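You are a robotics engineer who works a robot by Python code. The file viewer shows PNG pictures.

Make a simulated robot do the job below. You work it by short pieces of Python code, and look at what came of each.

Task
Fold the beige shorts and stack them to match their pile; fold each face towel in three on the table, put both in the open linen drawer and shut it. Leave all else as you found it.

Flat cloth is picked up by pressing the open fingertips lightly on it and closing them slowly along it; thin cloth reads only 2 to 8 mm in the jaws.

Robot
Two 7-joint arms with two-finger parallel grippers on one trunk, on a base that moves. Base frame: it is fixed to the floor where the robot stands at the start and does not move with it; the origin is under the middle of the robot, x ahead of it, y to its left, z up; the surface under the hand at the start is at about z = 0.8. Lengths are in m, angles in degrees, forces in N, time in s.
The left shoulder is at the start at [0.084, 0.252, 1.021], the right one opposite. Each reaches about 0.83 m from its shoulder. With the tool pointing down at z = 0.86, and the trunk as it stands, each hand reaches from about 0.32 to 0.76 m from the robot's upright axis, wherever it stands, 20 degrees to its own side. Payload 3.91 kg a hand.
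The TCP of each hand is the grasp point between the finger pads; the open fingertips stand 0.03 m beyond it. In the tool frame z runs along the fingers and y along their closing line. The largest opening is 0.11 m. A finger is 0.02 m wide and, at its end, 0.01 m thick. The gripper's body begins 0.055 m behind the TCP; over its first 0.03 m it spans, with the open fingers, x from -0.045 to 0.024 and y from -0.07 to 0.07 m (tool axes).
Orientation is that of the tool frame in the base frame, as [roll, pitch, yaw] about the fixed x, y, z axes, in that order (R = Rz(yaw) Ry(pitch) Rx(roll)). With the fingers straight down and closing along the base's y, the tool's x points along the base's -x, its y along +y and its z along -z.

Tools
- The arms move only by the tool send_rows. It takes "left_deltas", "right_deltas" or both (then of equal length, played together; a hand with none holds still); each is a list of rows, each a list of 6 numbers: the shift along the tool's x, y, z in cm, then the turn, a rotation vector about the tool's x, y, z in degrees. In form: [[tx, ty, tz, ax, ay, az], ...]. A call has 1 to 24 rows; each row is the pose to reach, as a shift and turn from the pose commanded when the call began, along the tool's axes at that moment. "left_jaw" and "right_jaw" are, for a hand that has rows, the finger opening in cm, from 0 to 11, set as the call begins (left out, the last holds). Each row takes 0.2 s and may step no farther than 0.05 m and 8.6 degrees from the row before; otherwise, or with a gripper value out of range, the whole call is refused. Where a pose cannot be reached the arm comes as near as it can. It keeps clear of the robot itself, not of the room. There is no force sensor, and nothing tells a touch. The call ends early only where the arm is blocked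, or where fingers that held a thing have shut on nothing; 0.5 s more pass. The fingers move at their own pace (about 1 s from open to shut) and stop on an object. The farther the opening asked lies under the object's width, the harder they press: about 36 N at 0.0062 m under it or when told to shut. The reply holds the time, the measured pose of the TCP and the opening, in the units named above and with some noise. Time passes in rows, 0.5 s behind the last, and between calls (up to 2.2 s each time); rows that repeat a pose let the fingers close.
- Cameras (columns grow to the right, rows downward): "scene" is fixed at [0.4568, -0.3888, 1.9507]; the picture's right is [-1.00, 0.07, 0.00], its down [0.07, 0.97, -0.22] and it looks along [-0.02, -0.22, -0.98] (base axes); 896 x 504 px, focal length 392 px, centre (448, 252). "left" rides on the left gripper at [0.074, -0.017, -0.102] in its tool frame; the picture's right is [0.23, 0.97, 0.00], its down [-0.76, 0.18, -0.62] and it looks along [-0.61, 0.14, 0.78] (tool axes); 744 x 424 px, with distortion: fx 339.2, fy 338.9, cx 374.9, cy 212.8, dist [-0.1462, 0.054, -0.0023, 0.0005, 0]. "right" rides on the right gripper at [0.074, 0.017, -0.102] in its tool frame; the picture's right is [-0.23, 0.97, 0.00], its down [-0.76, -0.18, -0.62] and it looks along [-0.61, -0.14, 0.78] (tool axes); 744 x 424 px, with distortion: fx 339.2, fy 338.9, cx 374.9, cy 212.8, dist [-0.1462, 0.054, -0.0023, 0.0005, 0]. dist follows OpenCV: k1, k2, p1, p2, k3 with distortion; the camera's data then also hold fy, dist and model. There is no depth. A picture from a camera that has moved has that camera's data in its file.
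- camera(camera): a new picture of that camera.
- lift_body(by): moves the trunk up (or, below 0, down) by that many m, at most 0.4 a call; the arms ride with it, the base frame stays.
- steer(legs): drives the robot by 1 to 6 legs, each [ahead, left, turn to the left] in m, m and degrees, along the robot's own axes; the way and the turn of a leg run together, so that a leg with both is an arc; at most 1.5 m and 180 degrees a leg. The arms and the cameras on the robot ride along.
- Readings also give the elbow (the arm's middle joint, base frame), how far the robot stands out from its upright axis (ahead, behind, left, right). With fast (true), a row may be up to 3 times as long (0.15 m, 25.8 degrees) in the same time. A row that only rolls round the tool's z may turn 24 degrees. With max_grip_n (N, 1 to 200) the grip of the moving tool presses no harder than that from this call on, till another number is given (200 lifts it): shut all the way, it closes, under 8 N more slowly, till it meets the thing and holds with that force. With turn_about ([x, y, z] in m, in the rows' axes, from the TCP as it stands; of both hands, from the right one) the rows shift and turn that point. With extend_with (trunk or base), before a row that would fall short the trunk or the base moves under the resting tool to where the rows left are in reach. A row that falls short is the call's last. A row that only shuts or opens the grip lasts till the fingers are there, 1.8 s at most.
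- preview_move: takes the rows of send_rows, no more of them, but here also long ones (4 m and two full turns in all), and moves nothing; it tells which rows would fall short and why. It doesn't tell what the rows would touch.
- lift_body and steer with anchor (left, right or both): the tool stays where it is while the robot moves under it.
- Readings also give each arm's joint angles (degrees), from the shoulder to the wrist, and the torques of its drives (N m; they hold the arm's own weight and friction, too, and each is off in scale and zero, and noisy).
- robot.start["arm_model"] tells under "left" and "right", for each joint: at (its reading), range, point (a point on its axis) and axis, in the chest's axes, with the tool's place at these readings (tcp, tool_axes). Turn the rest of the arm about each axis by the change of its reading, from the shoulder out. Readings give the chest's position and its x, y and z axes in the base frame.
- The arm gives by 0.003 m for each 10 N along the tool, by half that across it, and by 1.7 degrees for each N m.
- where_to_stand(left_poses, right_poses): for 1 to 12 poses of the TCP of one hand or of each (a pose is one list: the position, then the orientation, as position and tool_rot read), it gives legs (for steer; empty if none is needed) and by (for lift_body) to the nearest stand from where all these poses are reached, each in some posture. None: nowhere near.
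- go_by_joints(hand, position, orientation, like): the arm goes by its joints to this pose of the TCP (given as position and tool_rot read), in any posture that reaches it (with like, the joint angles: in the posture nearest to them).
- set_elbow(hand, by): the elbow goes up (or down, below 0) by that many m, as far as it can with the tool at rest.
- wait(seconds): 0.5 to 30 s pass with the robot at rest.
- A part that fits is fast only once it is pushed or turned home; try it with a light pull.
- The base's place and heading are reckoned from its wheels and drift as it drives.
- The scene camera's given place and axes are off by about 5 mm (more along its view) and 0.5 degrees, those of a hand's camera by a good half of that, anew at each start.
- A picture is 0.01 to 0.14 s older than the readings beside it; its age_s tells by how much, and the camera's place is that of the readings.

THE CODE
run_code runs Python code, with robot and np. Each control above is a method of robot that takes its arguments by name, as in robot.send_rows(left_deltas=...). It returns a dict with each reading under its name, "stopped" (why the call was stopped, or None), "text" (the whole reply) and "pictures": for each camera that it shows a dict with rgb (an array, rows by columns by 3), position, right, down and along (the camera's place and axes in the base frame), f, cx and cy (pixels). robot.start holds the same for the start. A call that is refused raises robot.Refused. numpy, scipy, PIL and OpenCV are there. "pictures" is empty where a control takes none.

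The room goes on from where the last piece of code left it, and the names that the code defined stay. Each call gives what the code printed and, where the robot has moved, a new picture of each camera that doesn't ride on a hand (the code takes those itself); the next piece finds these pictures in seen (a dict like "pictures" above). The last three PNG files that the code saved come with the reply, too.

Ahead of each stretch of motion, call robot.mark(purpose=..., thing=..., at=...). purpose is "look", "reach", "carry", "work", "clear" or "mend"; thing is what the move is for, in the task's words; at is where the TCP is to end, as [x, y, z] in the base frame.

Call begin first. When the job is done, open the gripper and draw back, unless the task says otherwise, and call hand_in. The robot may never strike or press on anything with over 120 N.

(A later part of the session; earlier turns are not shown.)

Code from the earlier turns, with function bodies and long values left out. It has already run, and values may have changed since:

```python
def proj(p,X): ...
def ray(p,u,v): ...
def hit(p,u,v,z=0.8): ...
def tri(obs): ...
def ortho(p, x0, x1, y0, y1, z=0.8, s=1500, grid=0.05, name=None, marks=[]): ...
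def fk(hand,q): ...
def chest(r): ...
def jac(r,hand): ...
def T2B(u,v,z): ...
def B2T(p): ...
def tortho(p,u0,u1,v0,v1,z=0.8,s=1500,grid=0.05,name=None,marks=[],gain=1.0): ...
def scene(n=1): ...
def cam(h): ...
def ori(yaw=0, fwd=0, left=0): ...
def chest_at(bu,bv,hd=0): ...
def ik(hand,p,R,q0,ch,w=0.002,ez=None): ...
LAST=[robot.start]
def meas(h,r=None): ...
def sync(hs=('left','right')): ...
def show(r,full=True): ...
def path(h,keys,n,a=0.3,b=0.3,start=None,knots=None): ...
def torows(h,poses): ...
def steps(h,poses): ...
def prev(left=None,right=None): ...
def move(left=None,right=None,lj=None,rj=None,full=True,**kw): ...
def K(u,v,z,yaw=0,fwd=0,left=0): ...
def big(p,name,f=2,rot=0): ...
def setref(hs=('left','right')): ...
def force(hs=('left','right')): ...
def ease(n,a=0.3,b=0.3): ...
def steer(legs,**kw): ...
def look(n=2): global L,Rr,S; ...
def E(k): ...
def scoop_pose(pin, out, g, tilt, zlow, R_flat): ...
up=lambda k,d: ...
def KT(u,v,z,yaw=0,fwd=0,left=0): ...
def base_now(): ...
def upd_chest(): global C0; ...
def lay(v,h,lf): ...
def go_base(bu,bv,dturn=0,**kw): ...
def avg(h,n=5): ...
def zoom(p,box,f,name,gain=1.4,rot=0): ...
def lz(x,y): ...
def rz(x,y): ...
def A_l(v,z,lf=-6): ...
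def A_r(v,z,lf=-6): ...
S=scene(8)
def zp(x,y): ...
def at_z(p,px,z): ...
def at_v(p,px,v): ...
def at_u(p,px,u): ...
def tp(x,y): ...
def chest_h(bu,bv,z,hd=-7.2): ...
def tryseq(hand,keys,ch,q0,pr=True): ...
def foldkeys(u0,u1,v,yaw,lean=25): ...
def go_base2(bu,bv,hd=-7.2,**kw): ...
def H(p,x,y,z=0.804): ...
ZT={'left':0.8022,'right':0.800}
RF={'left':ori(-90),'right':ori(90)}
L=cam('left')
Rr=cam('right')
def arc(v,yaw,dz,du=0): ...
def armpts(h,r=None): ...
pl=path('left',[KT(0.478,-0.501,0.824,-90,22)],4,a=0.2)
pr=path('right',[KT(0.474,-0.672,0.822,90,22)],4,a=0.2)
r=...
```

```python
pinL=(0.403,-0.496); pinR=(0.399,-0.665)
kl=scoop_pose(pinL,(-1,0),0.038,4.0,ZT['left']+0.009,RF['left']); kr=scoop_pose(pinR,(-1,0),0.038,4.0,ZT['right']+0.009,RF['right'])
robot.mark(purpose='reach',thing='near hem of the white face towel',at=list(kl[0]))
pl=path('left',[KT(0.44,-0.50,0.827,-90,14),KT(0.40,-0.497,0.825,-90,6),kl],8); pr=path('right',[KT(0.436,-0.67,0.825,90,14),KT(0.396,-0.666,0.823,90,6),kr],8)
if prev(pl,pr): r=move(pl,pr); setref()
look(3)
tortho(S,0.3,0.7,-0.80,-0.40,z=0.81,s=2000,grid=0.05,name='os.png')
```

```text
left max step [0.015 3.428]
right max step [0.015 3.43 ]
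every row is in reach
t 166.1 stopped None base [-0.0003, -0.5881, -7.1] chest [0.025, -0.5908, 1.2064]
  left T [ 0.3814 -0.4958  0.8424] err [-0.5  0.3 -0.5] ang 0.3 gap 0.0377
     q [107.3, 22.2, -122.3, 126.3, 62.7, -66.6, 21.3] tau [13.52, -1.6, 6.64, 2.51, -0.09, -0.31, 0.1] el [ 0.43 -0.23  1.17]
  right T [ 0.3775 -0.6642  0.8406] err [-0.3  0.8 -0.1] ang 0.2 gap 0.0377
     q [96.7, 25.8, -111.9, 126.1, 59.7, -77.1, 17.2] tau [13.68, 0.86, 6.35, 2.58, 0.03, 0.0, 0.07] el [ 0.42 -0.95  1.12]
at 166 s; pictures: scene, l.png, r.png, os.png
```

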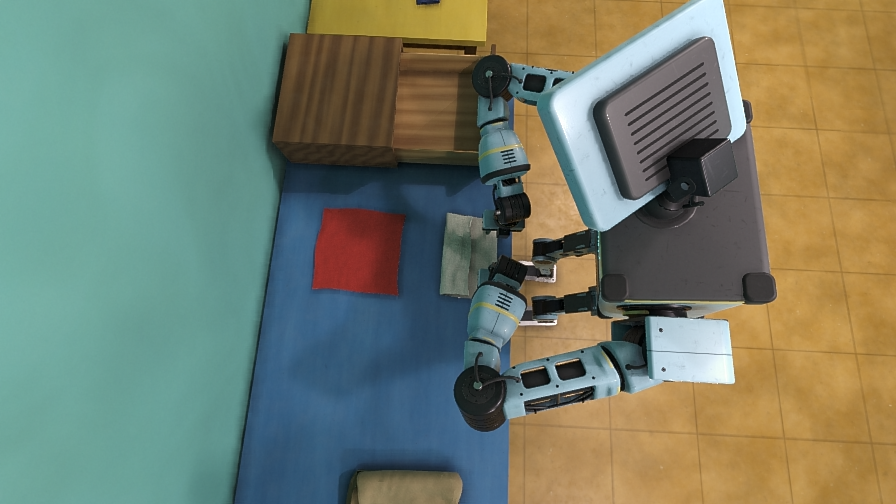

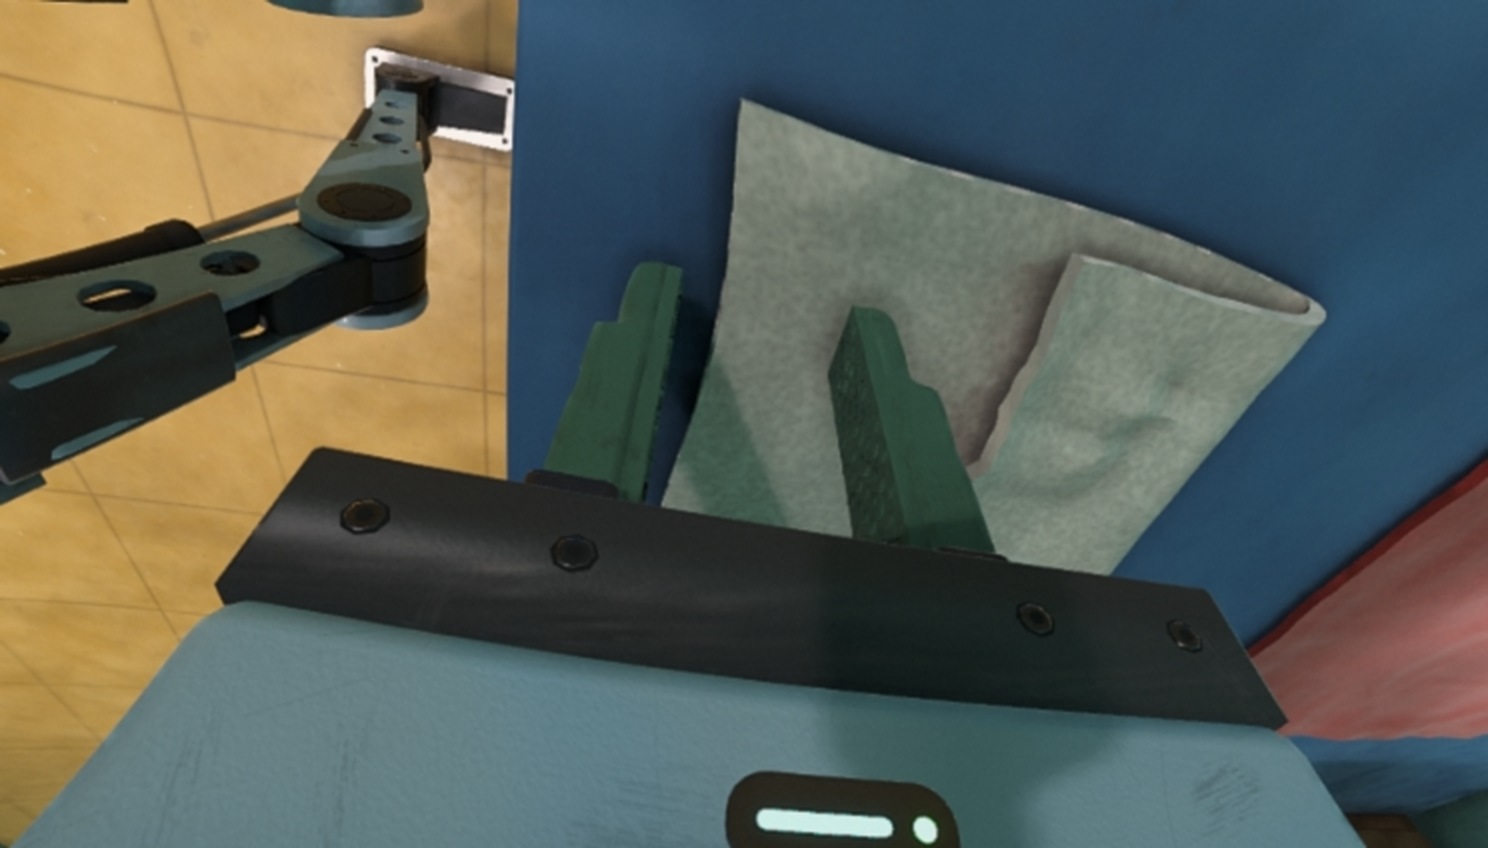

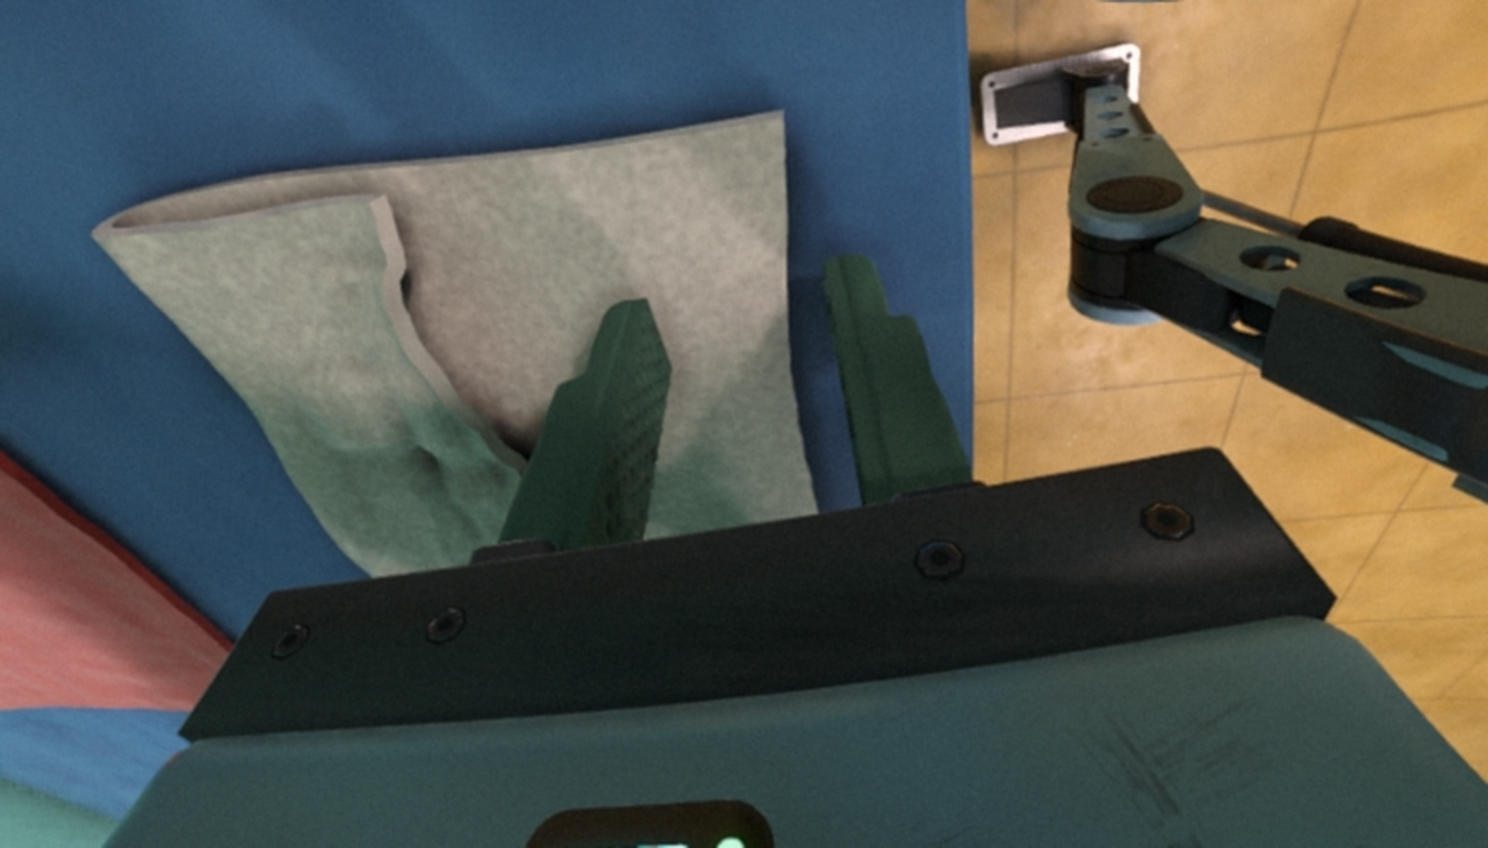

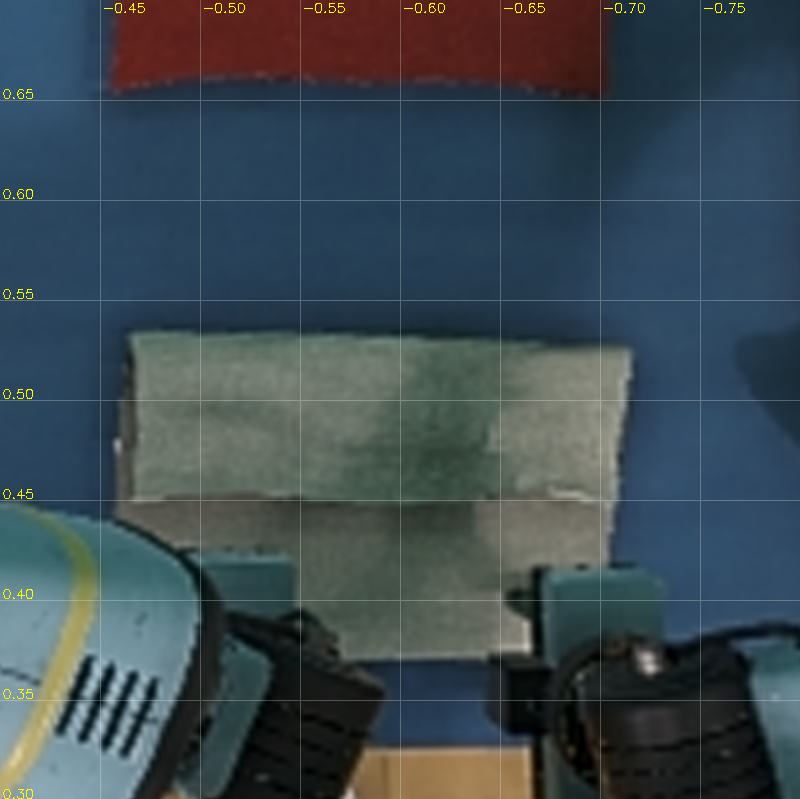

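```python
print('L edge',[H(L,x,y,0.8055) for x,y in [(741,100),(733,200),(724,285),(712,345),(666,500)]])
print('R edge',[H(Rr,x,y,0.8033) for x,y in [(783,113),(786,200),(787,270),(790,350),(817,512)]])
print('flap L',H(L,1075,257,0.811),H(L,1325,315,0.81),'flap R',H(Rr,385,196,0.81),H(Rr,95,235,0.808))
```

```text
L edge [array([ 0.3728, -0.4526,  0.8055]), array([ 0.3756, -0.4727,  0.8055]), array([ 0.3778, -0.4926,  0.8055]), array([ 0.3782, -0.5088,  0.8055]), array([ 0.3752, -0.563 ,  0.8055])]
R edge [array([ 0.3632, -0.7052,  0.8033]), array([ 0.3662, -0.6876,  0.8033]), array([ 0.3693, -0.6717,  0.8033]), array([ 0.3728, -0.6508,  0.8033]), array([ 0.3759, -0.5941,  0.8033])]
flap L [ 0.4531 -0.467   0.811 ] [ 0.5334 -0.4664  0.81  ] flap R [ 0.4489 -0.7103  0.81  ] [ 0.5318 -0.7196  0.808 ]
at 166 s; pictures: none, as the robot has not moved
```

```python
pinL=(0.410,-0.495); pinR=(0.4045,-0.665)
kl=scoop_pose(pinL,(-1,0),0.038,4.0,ZT['left']-0.0013,RF['left']); kr=scoop_pose(pinR,(-1,0),0.038,4.0,ZT['right']-0.0013,RF['right'])
kl0=scoop_pose(pinL,(-1,0),0.038,4.0,ZT['left']+0.004,RF['left']); kr0=scoop_pose(pinR,(-1,0),0.038,4.0,ZT['right']+0.004,RF['right'])
r=move(path('left',[kl0,kl],3),path('right',[kr0,kr],3)); f=force()
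L=cam('left');Rr=cam('right');big(L,'l.png');big(Rr,'r.png')
```

```text
t 166.9 stopped None base [-0.0003, -0.5881, -7.1] chest [0.0246, -0.5908, 1.2065]
  left T [ 0.3889 -0.4946  0.8337] err [-0.   0.4  1.1] ang 0.4 gap 0.0377
     q [106.4, 22.3, -122.7, 124.3, 62.2, -65.7, 19.8] tau [11.5, -1.49, 4.76, 1.35, 0.0, 0.14, -0.04] el [ 0.43 -0.23  1.17]
  right T [ 0.3839 -0.665   0.8314] err [ 0.4 -0.1  1. ] ang 0.3 gap 0.0377
     q [95.9, 25.8, -112.3, 124.2, 59.1, -76.0, 15.9] tau [12.7, 0.22, 5.96, 2.5, -0.1, 0.02, 0.12] el [ 0.42 -0.95  1.12]
force on tool {'left': array([-0.4,  1.6,  9. ]), 'right': array([-0.1, -0.9,  2.7])}
at 167 s; pictures: scene, l.png, r.png
```

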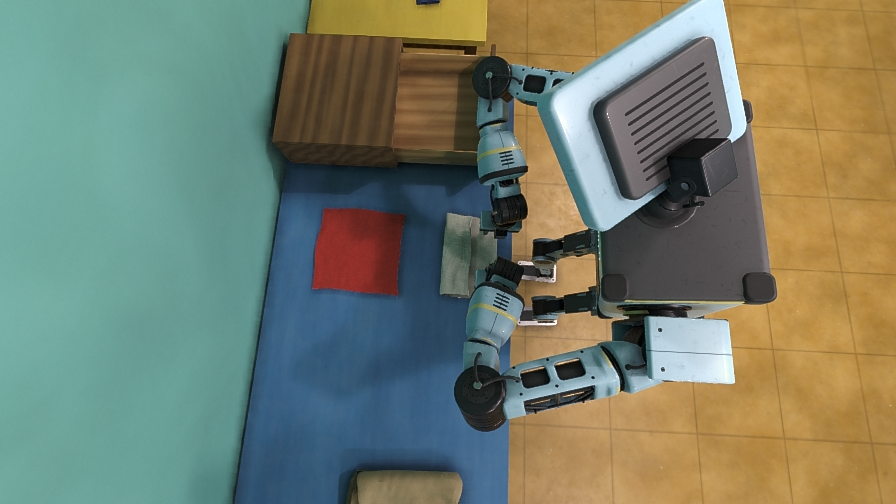

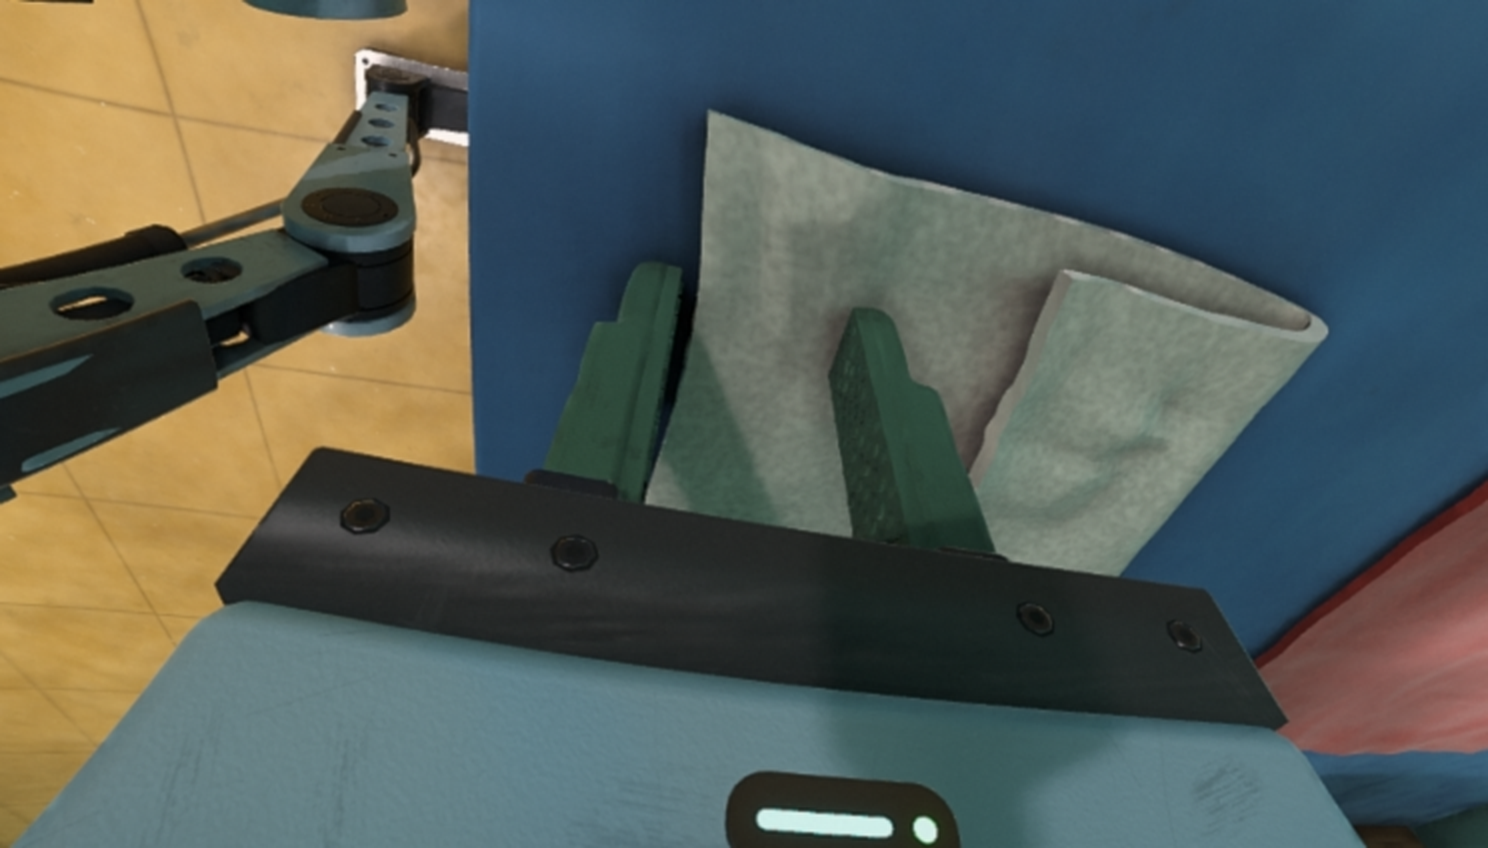

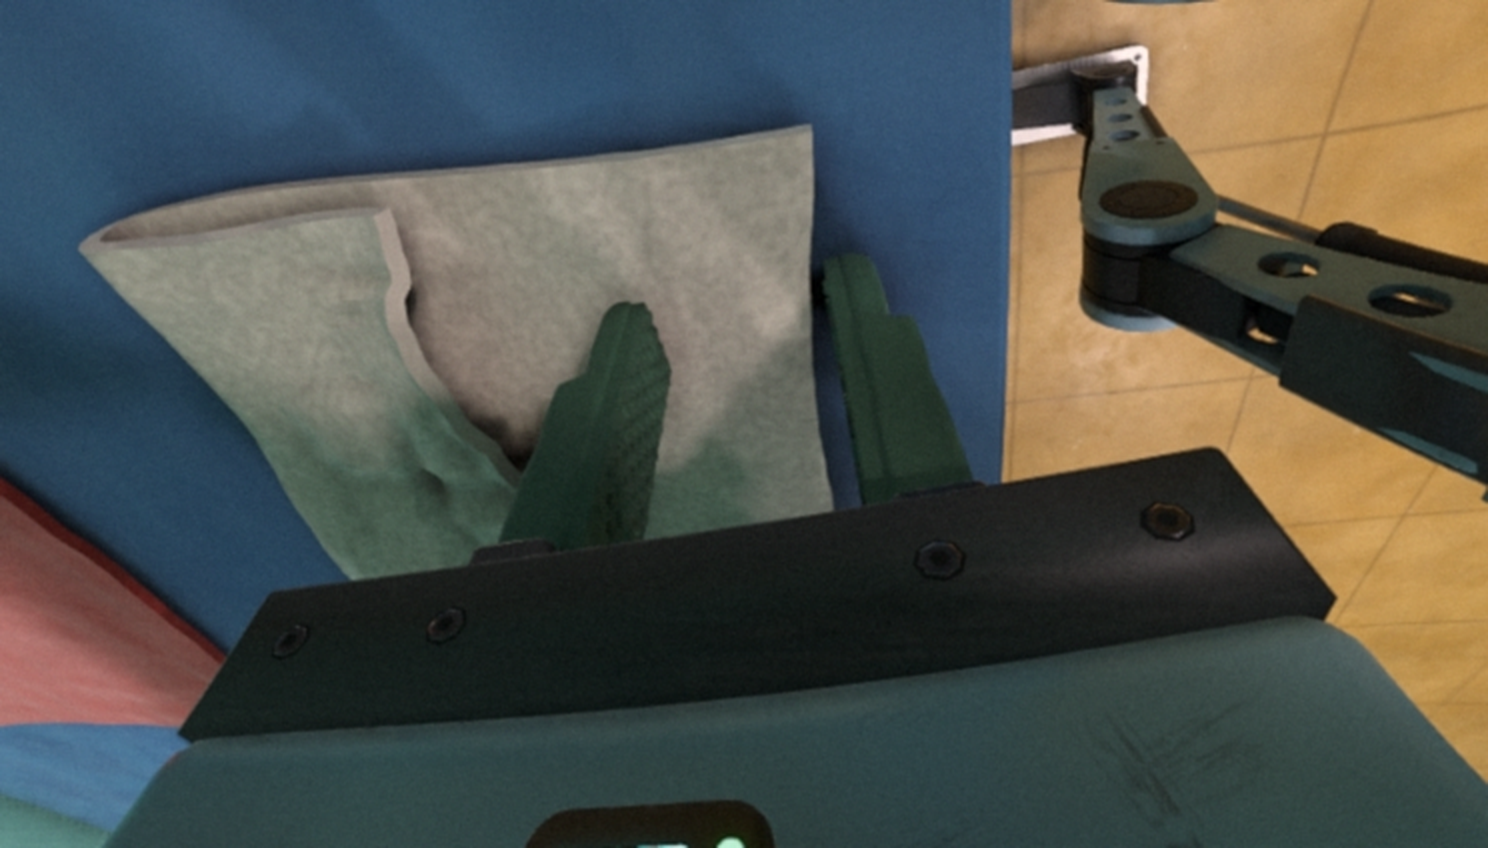

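```python
def scoop_close(pins,out,g0=0.038,n=6,grip=20,dz=(-0.0015,-0.0015),t0=4.0,t1=6.0,g1=0.014):
    ps={}
    for (h,pin),d in zip(pins.items(),dz):
        ps[h]=[scoop_pose(pin,out,g0+(g1-g0)*s,t0+(t1-t0)*s,ZT[h]+d+0.001*s*s,RF[h]) for s in np.minimum(1,np.arange(1,n+1)/(n-1))]
    return move(ps.get('left'),ps.get('right'),lj=0,rj=0,max_grip_n=grip)
robot.mark(purpose='work',thing='near third of the white face towel',at=list(KT(0.49,-0.495,0.826,-90,-30)[0]))
r=scoop_close({'left':pinL,'right':pinR},(-1,0)); force()
look(3)
tortho(S,0.3,0.7,-0.80,-0.40,z=0.81,s=2000,grid=0.05,name='os.png')
```

```text
t 169.0 stopped None base [-0.0003, -0.5881, -7.1] chest [0.0245, -0.5905, 1.2065]
  left T [ 0.3996 -0.4951  0.8342] err [-0.3 -0.1  1.3] ang 0.3 gap 0.0051
     q [106.6, 22.2, -122.6, 123.5, 60.8, -66.1, 20.0] tau [12.31, -1.61, 5.43, 1.4, -0.05, -0.16, -0.06] el [ 0.43 -0.23  1.17]
  right T [ 0.3946 -0.664   0.8325] err [0.4 1.  1.8] ang 0.4 gap 0.0048
     q [96.2, 25.9, -112.3, 123.8, 57.1, -76.0, 15.8] tau [11.52, 1.68, 3.74, 2.25, 0.23, -0.23, 0.13] el [ 0.42 -0.95  1.12]
force on tool {'left': array([-0.9,  0.7,  6. ]), 'right': array([0.6, 1.6, 6.9])}
at 169 s; pictures: scene, l.png, r.png, os.png
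```

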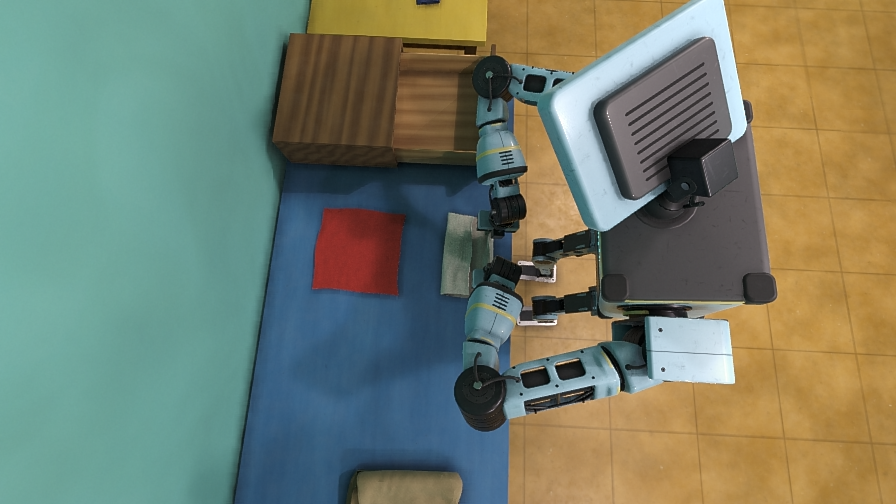

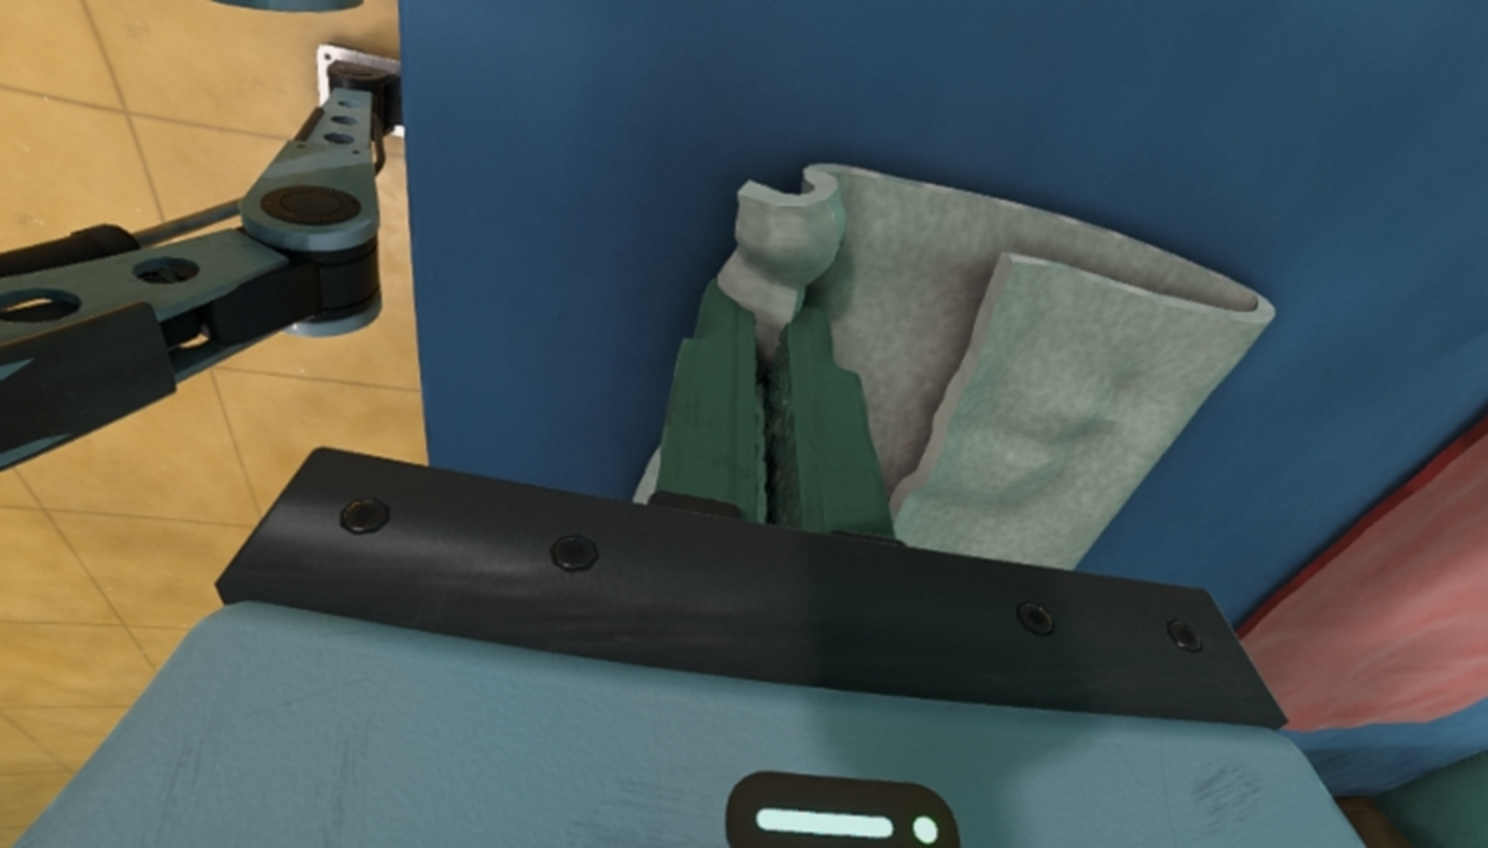

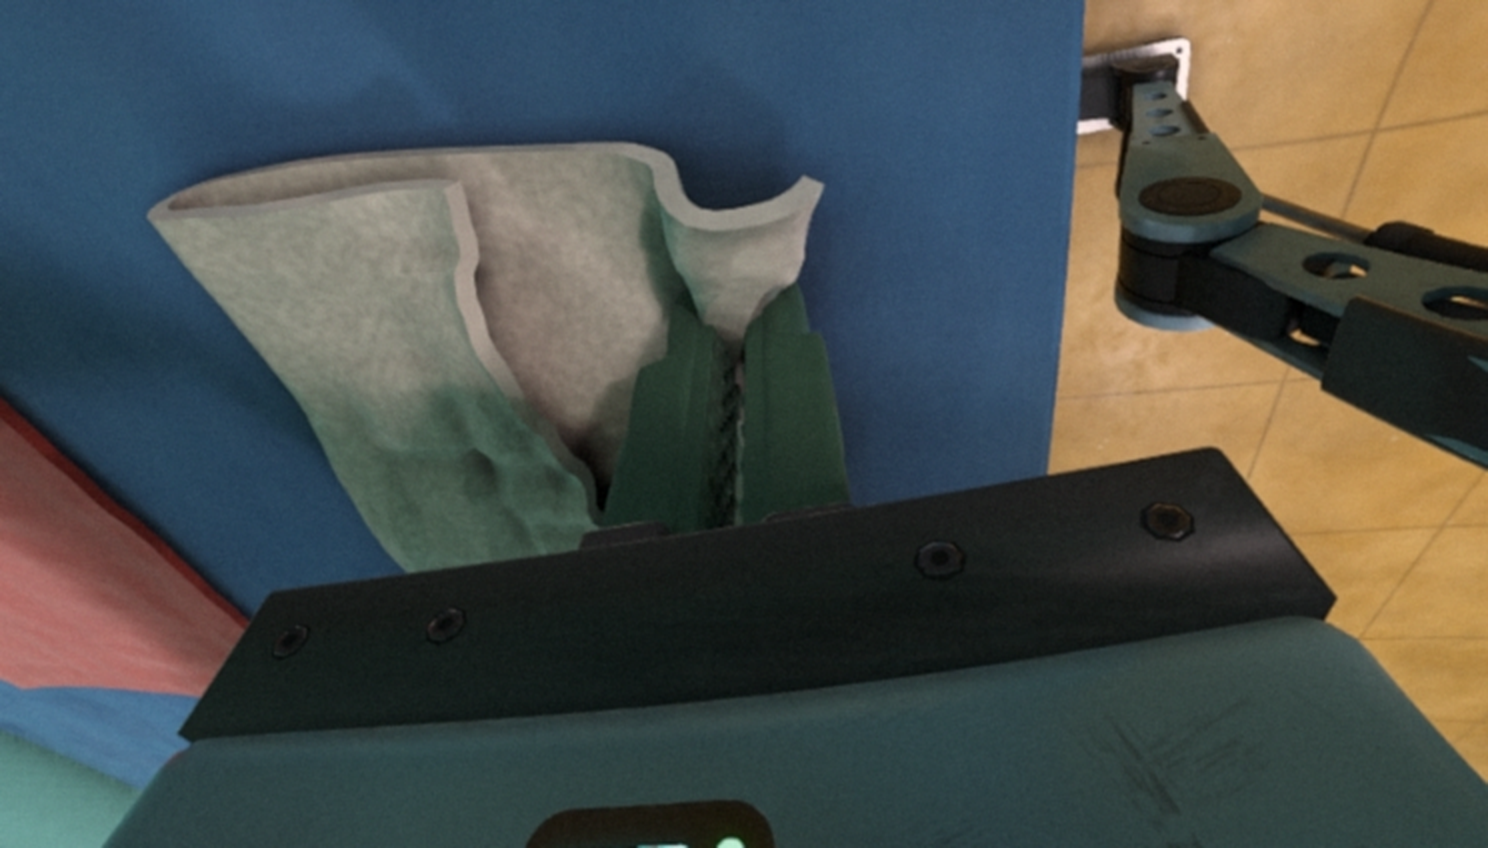

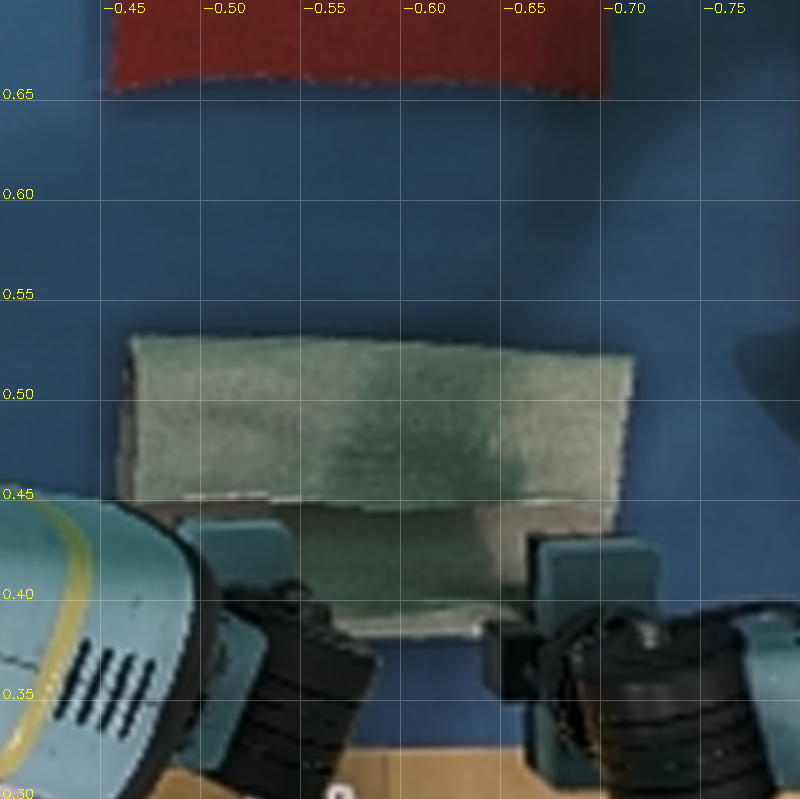

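```python
def arc2(s0,v,yaw,dz,sg,D,hh=0.847,zend=0.828,lean=33):
    # sg=+1: fold toward +u
    return [KT(s0+sg*0.15*D,v,0.803+0.55*(hh-0.803)+dz,yaw,-sg*1),KT(s0+sg*0.45*D,v,hh+dz,yaw,-sg*0.38*lean),KT(s0+sg*0.76*D,v,hh-0.002+dz,yaw,-sg*0.75*lean),KT(s0+sg*D,v,zend+dz,yaw,-sg*lean)]
pl=path('left',arc2(0.403,-0.496,-90,0.001,1,0.082),13); pr=path('right',arc2(0.398,-0.666,90,-0.001,1,0.082),13)
if prev(pl,pr): r=move(pl,pr)
look(3)
tortho(S,0.3,0.7,-0.80,-0.40,z=0.81,s=2000,grid=0.05,name='os.png')
```

```text
left max step [0.015 4.545]
right max step [0.015 4.551]
every row is in reach
t 171.9 stopped None base [-0.0003, -0.5881, -7.1] chest [0.0254, -0.5912, 1.2056]
  left T [ 0.5015 -0.4962  0.8539] err [ 0.2 -0.2 -0.3] ang 0.1 gap 0.0044
     q [100.9, 15.7, -110.1, 74.1, 116.0, -84.7, -37.1] tau [17.79, -0.39, 6.67, -0.01, 0.44, -0.79, -0.02] el [ 0.44 -0.27  1.14]
  right T [ 0.4966 -0.6663  0.8515] err [ 0.2 -0.3 -0.7] ang 0.4 gap 0.0044
     q [94.8, 17.6, -100.5, 75.3, 108.2, -89.7, -33.5] tau [18.47, 0.99, 6.95, 1.23, 0.35, -0.53, 0.16] el [ 0.43 -0.91  1.11]
at 172 s; pictures: scene, l.png, r.png, os.png
```

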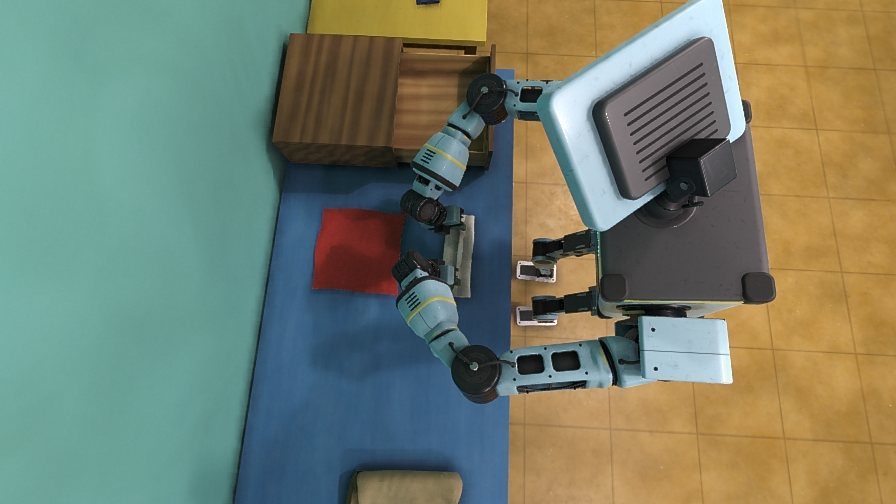

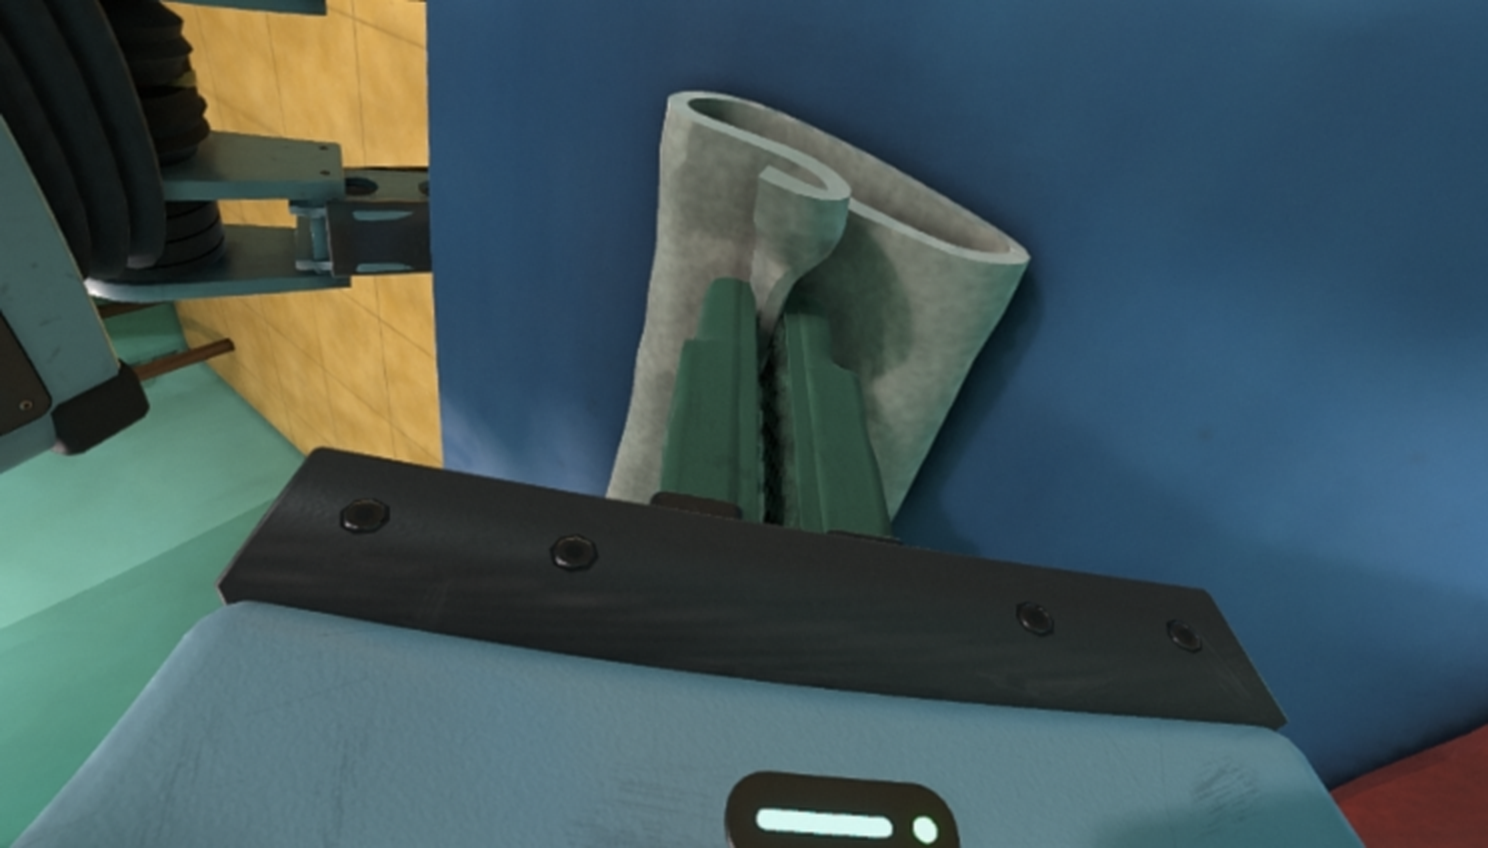

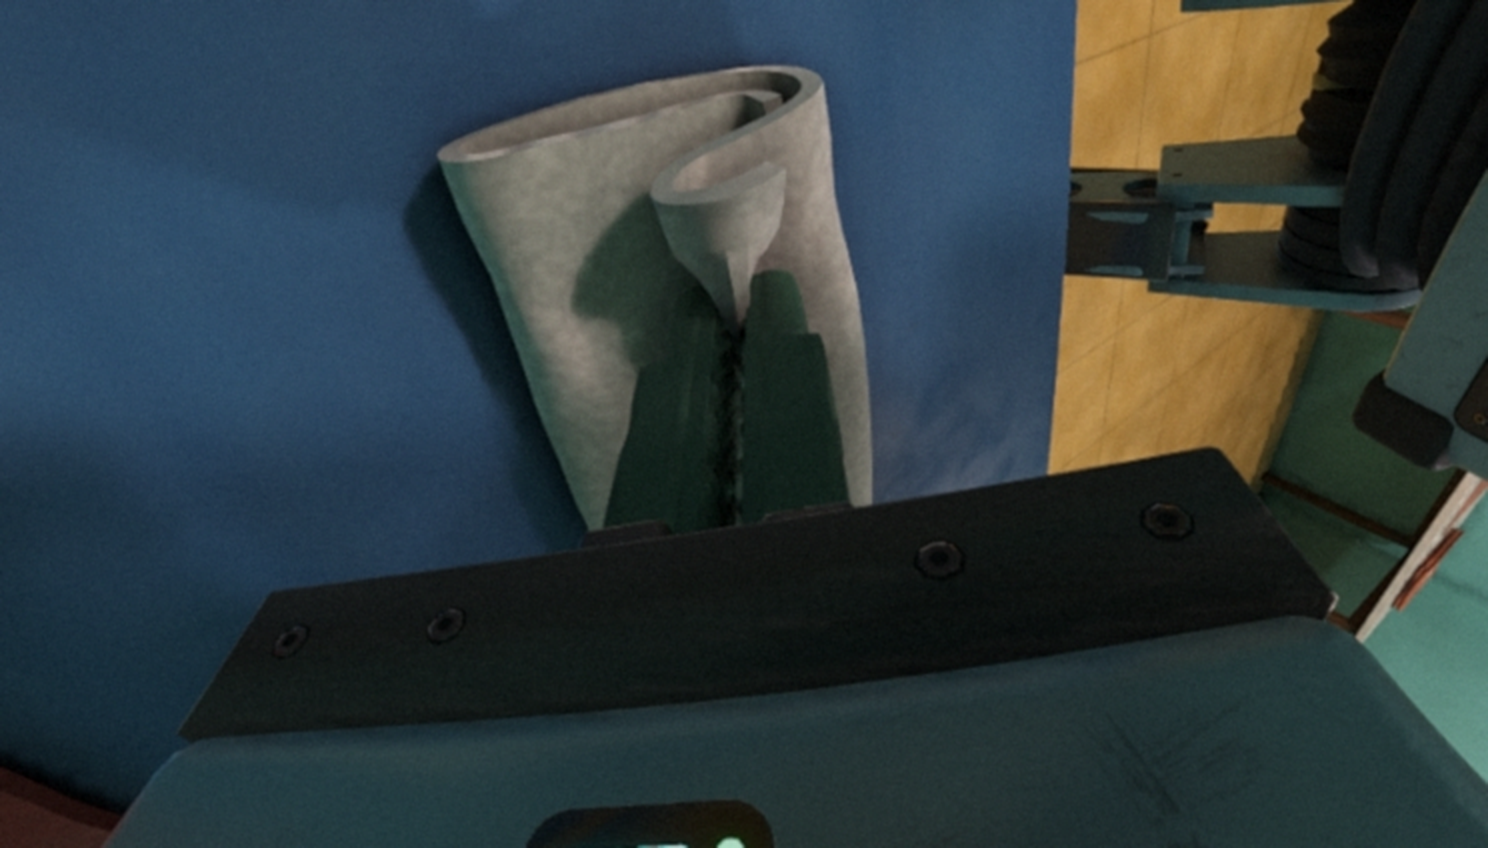

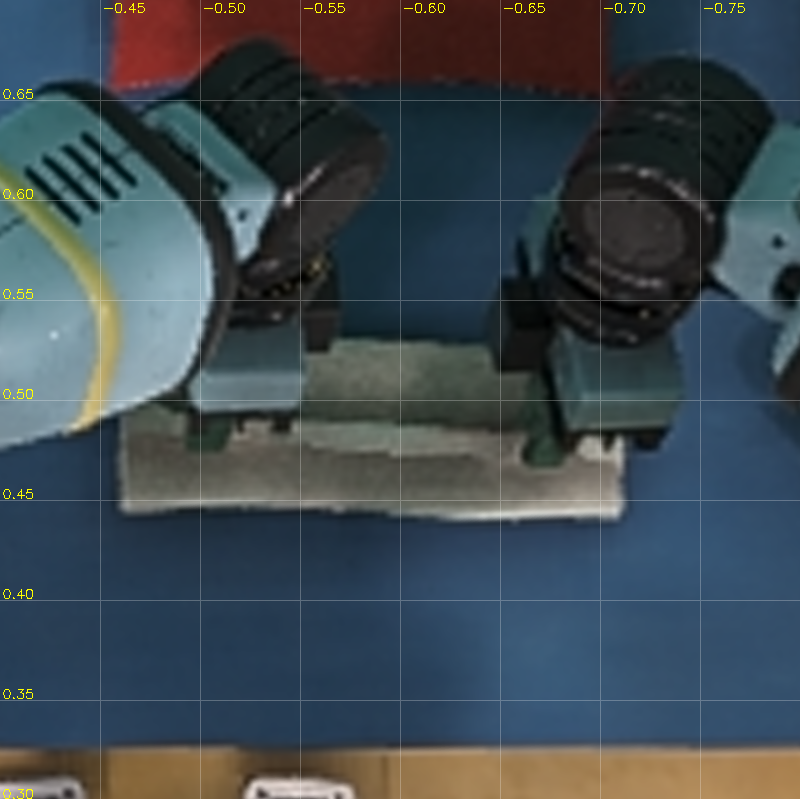

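```python
robot.mark(purpose='clear',thing='white face towel',at=list(KT(0.54,-0.495,0.86,-90,4)[0]))
pl=path('left',[KT(0.496,-0.496,0.831,-90,-22),KT(0.520,-0.496,0.838,-90,-10),KT(0.536,-0.495,0.862,-90,4)],10,a=0.2,knots=[0,0.35,0.7,1])
pr=path('right',[KT(0.491,-0.666,0.829,90,-22),KT(0.515,-0.666,0.836,90,-10),KT(0.533,-0.666,0.860,90,4)],10,a=0.2,knots=[0,0.35,0.7,1])
if prev(pl,pr): r=move(pl,pr,lj=3.8,rj=3.8,max_grip_n=200)
look(3)
tortho(S,0.3,0.7,-0.80,-0.40,z=0.81,s=2000,grid=0.05,name='os.png')
```

```text
left max step [0.01 5.81]
right max step [0.01 5.81]
every row is in reach
t 174.1 stopped None base [-0.0003, -0.5881, -7.1] chest [0.0255, -0.5907, 1.2049]
  left T [ 0.5342 -0.4953  0.8917] err [ 0.2 -0.3 -0.2] ang 0.2 gap 0.0374
     q [115.1, 22.0, -117.2, 101.6, 85.7, -63.6, -9.7] tau [16.64, -1.34, 7.64, 0.05, -0.09, -0.25, 0.04] el [ 0.44 -0.23  1.21]
  right T [ 0.5302 -0.6658  0.89  ] err [-0.6  0.3  0.1] ang 0.3 gap 0.0374
     q [105.2, 25.4, -104.9, 102.5, 77.8, -73.6, -9.8] tau [17.08, 1.14, 7.84, 0.46, -0.02, -0.05, 0.15] el [ 0.43 -0.95  1.17]
at 174 s; pictures: scene, l.png, r.png, os.png
```

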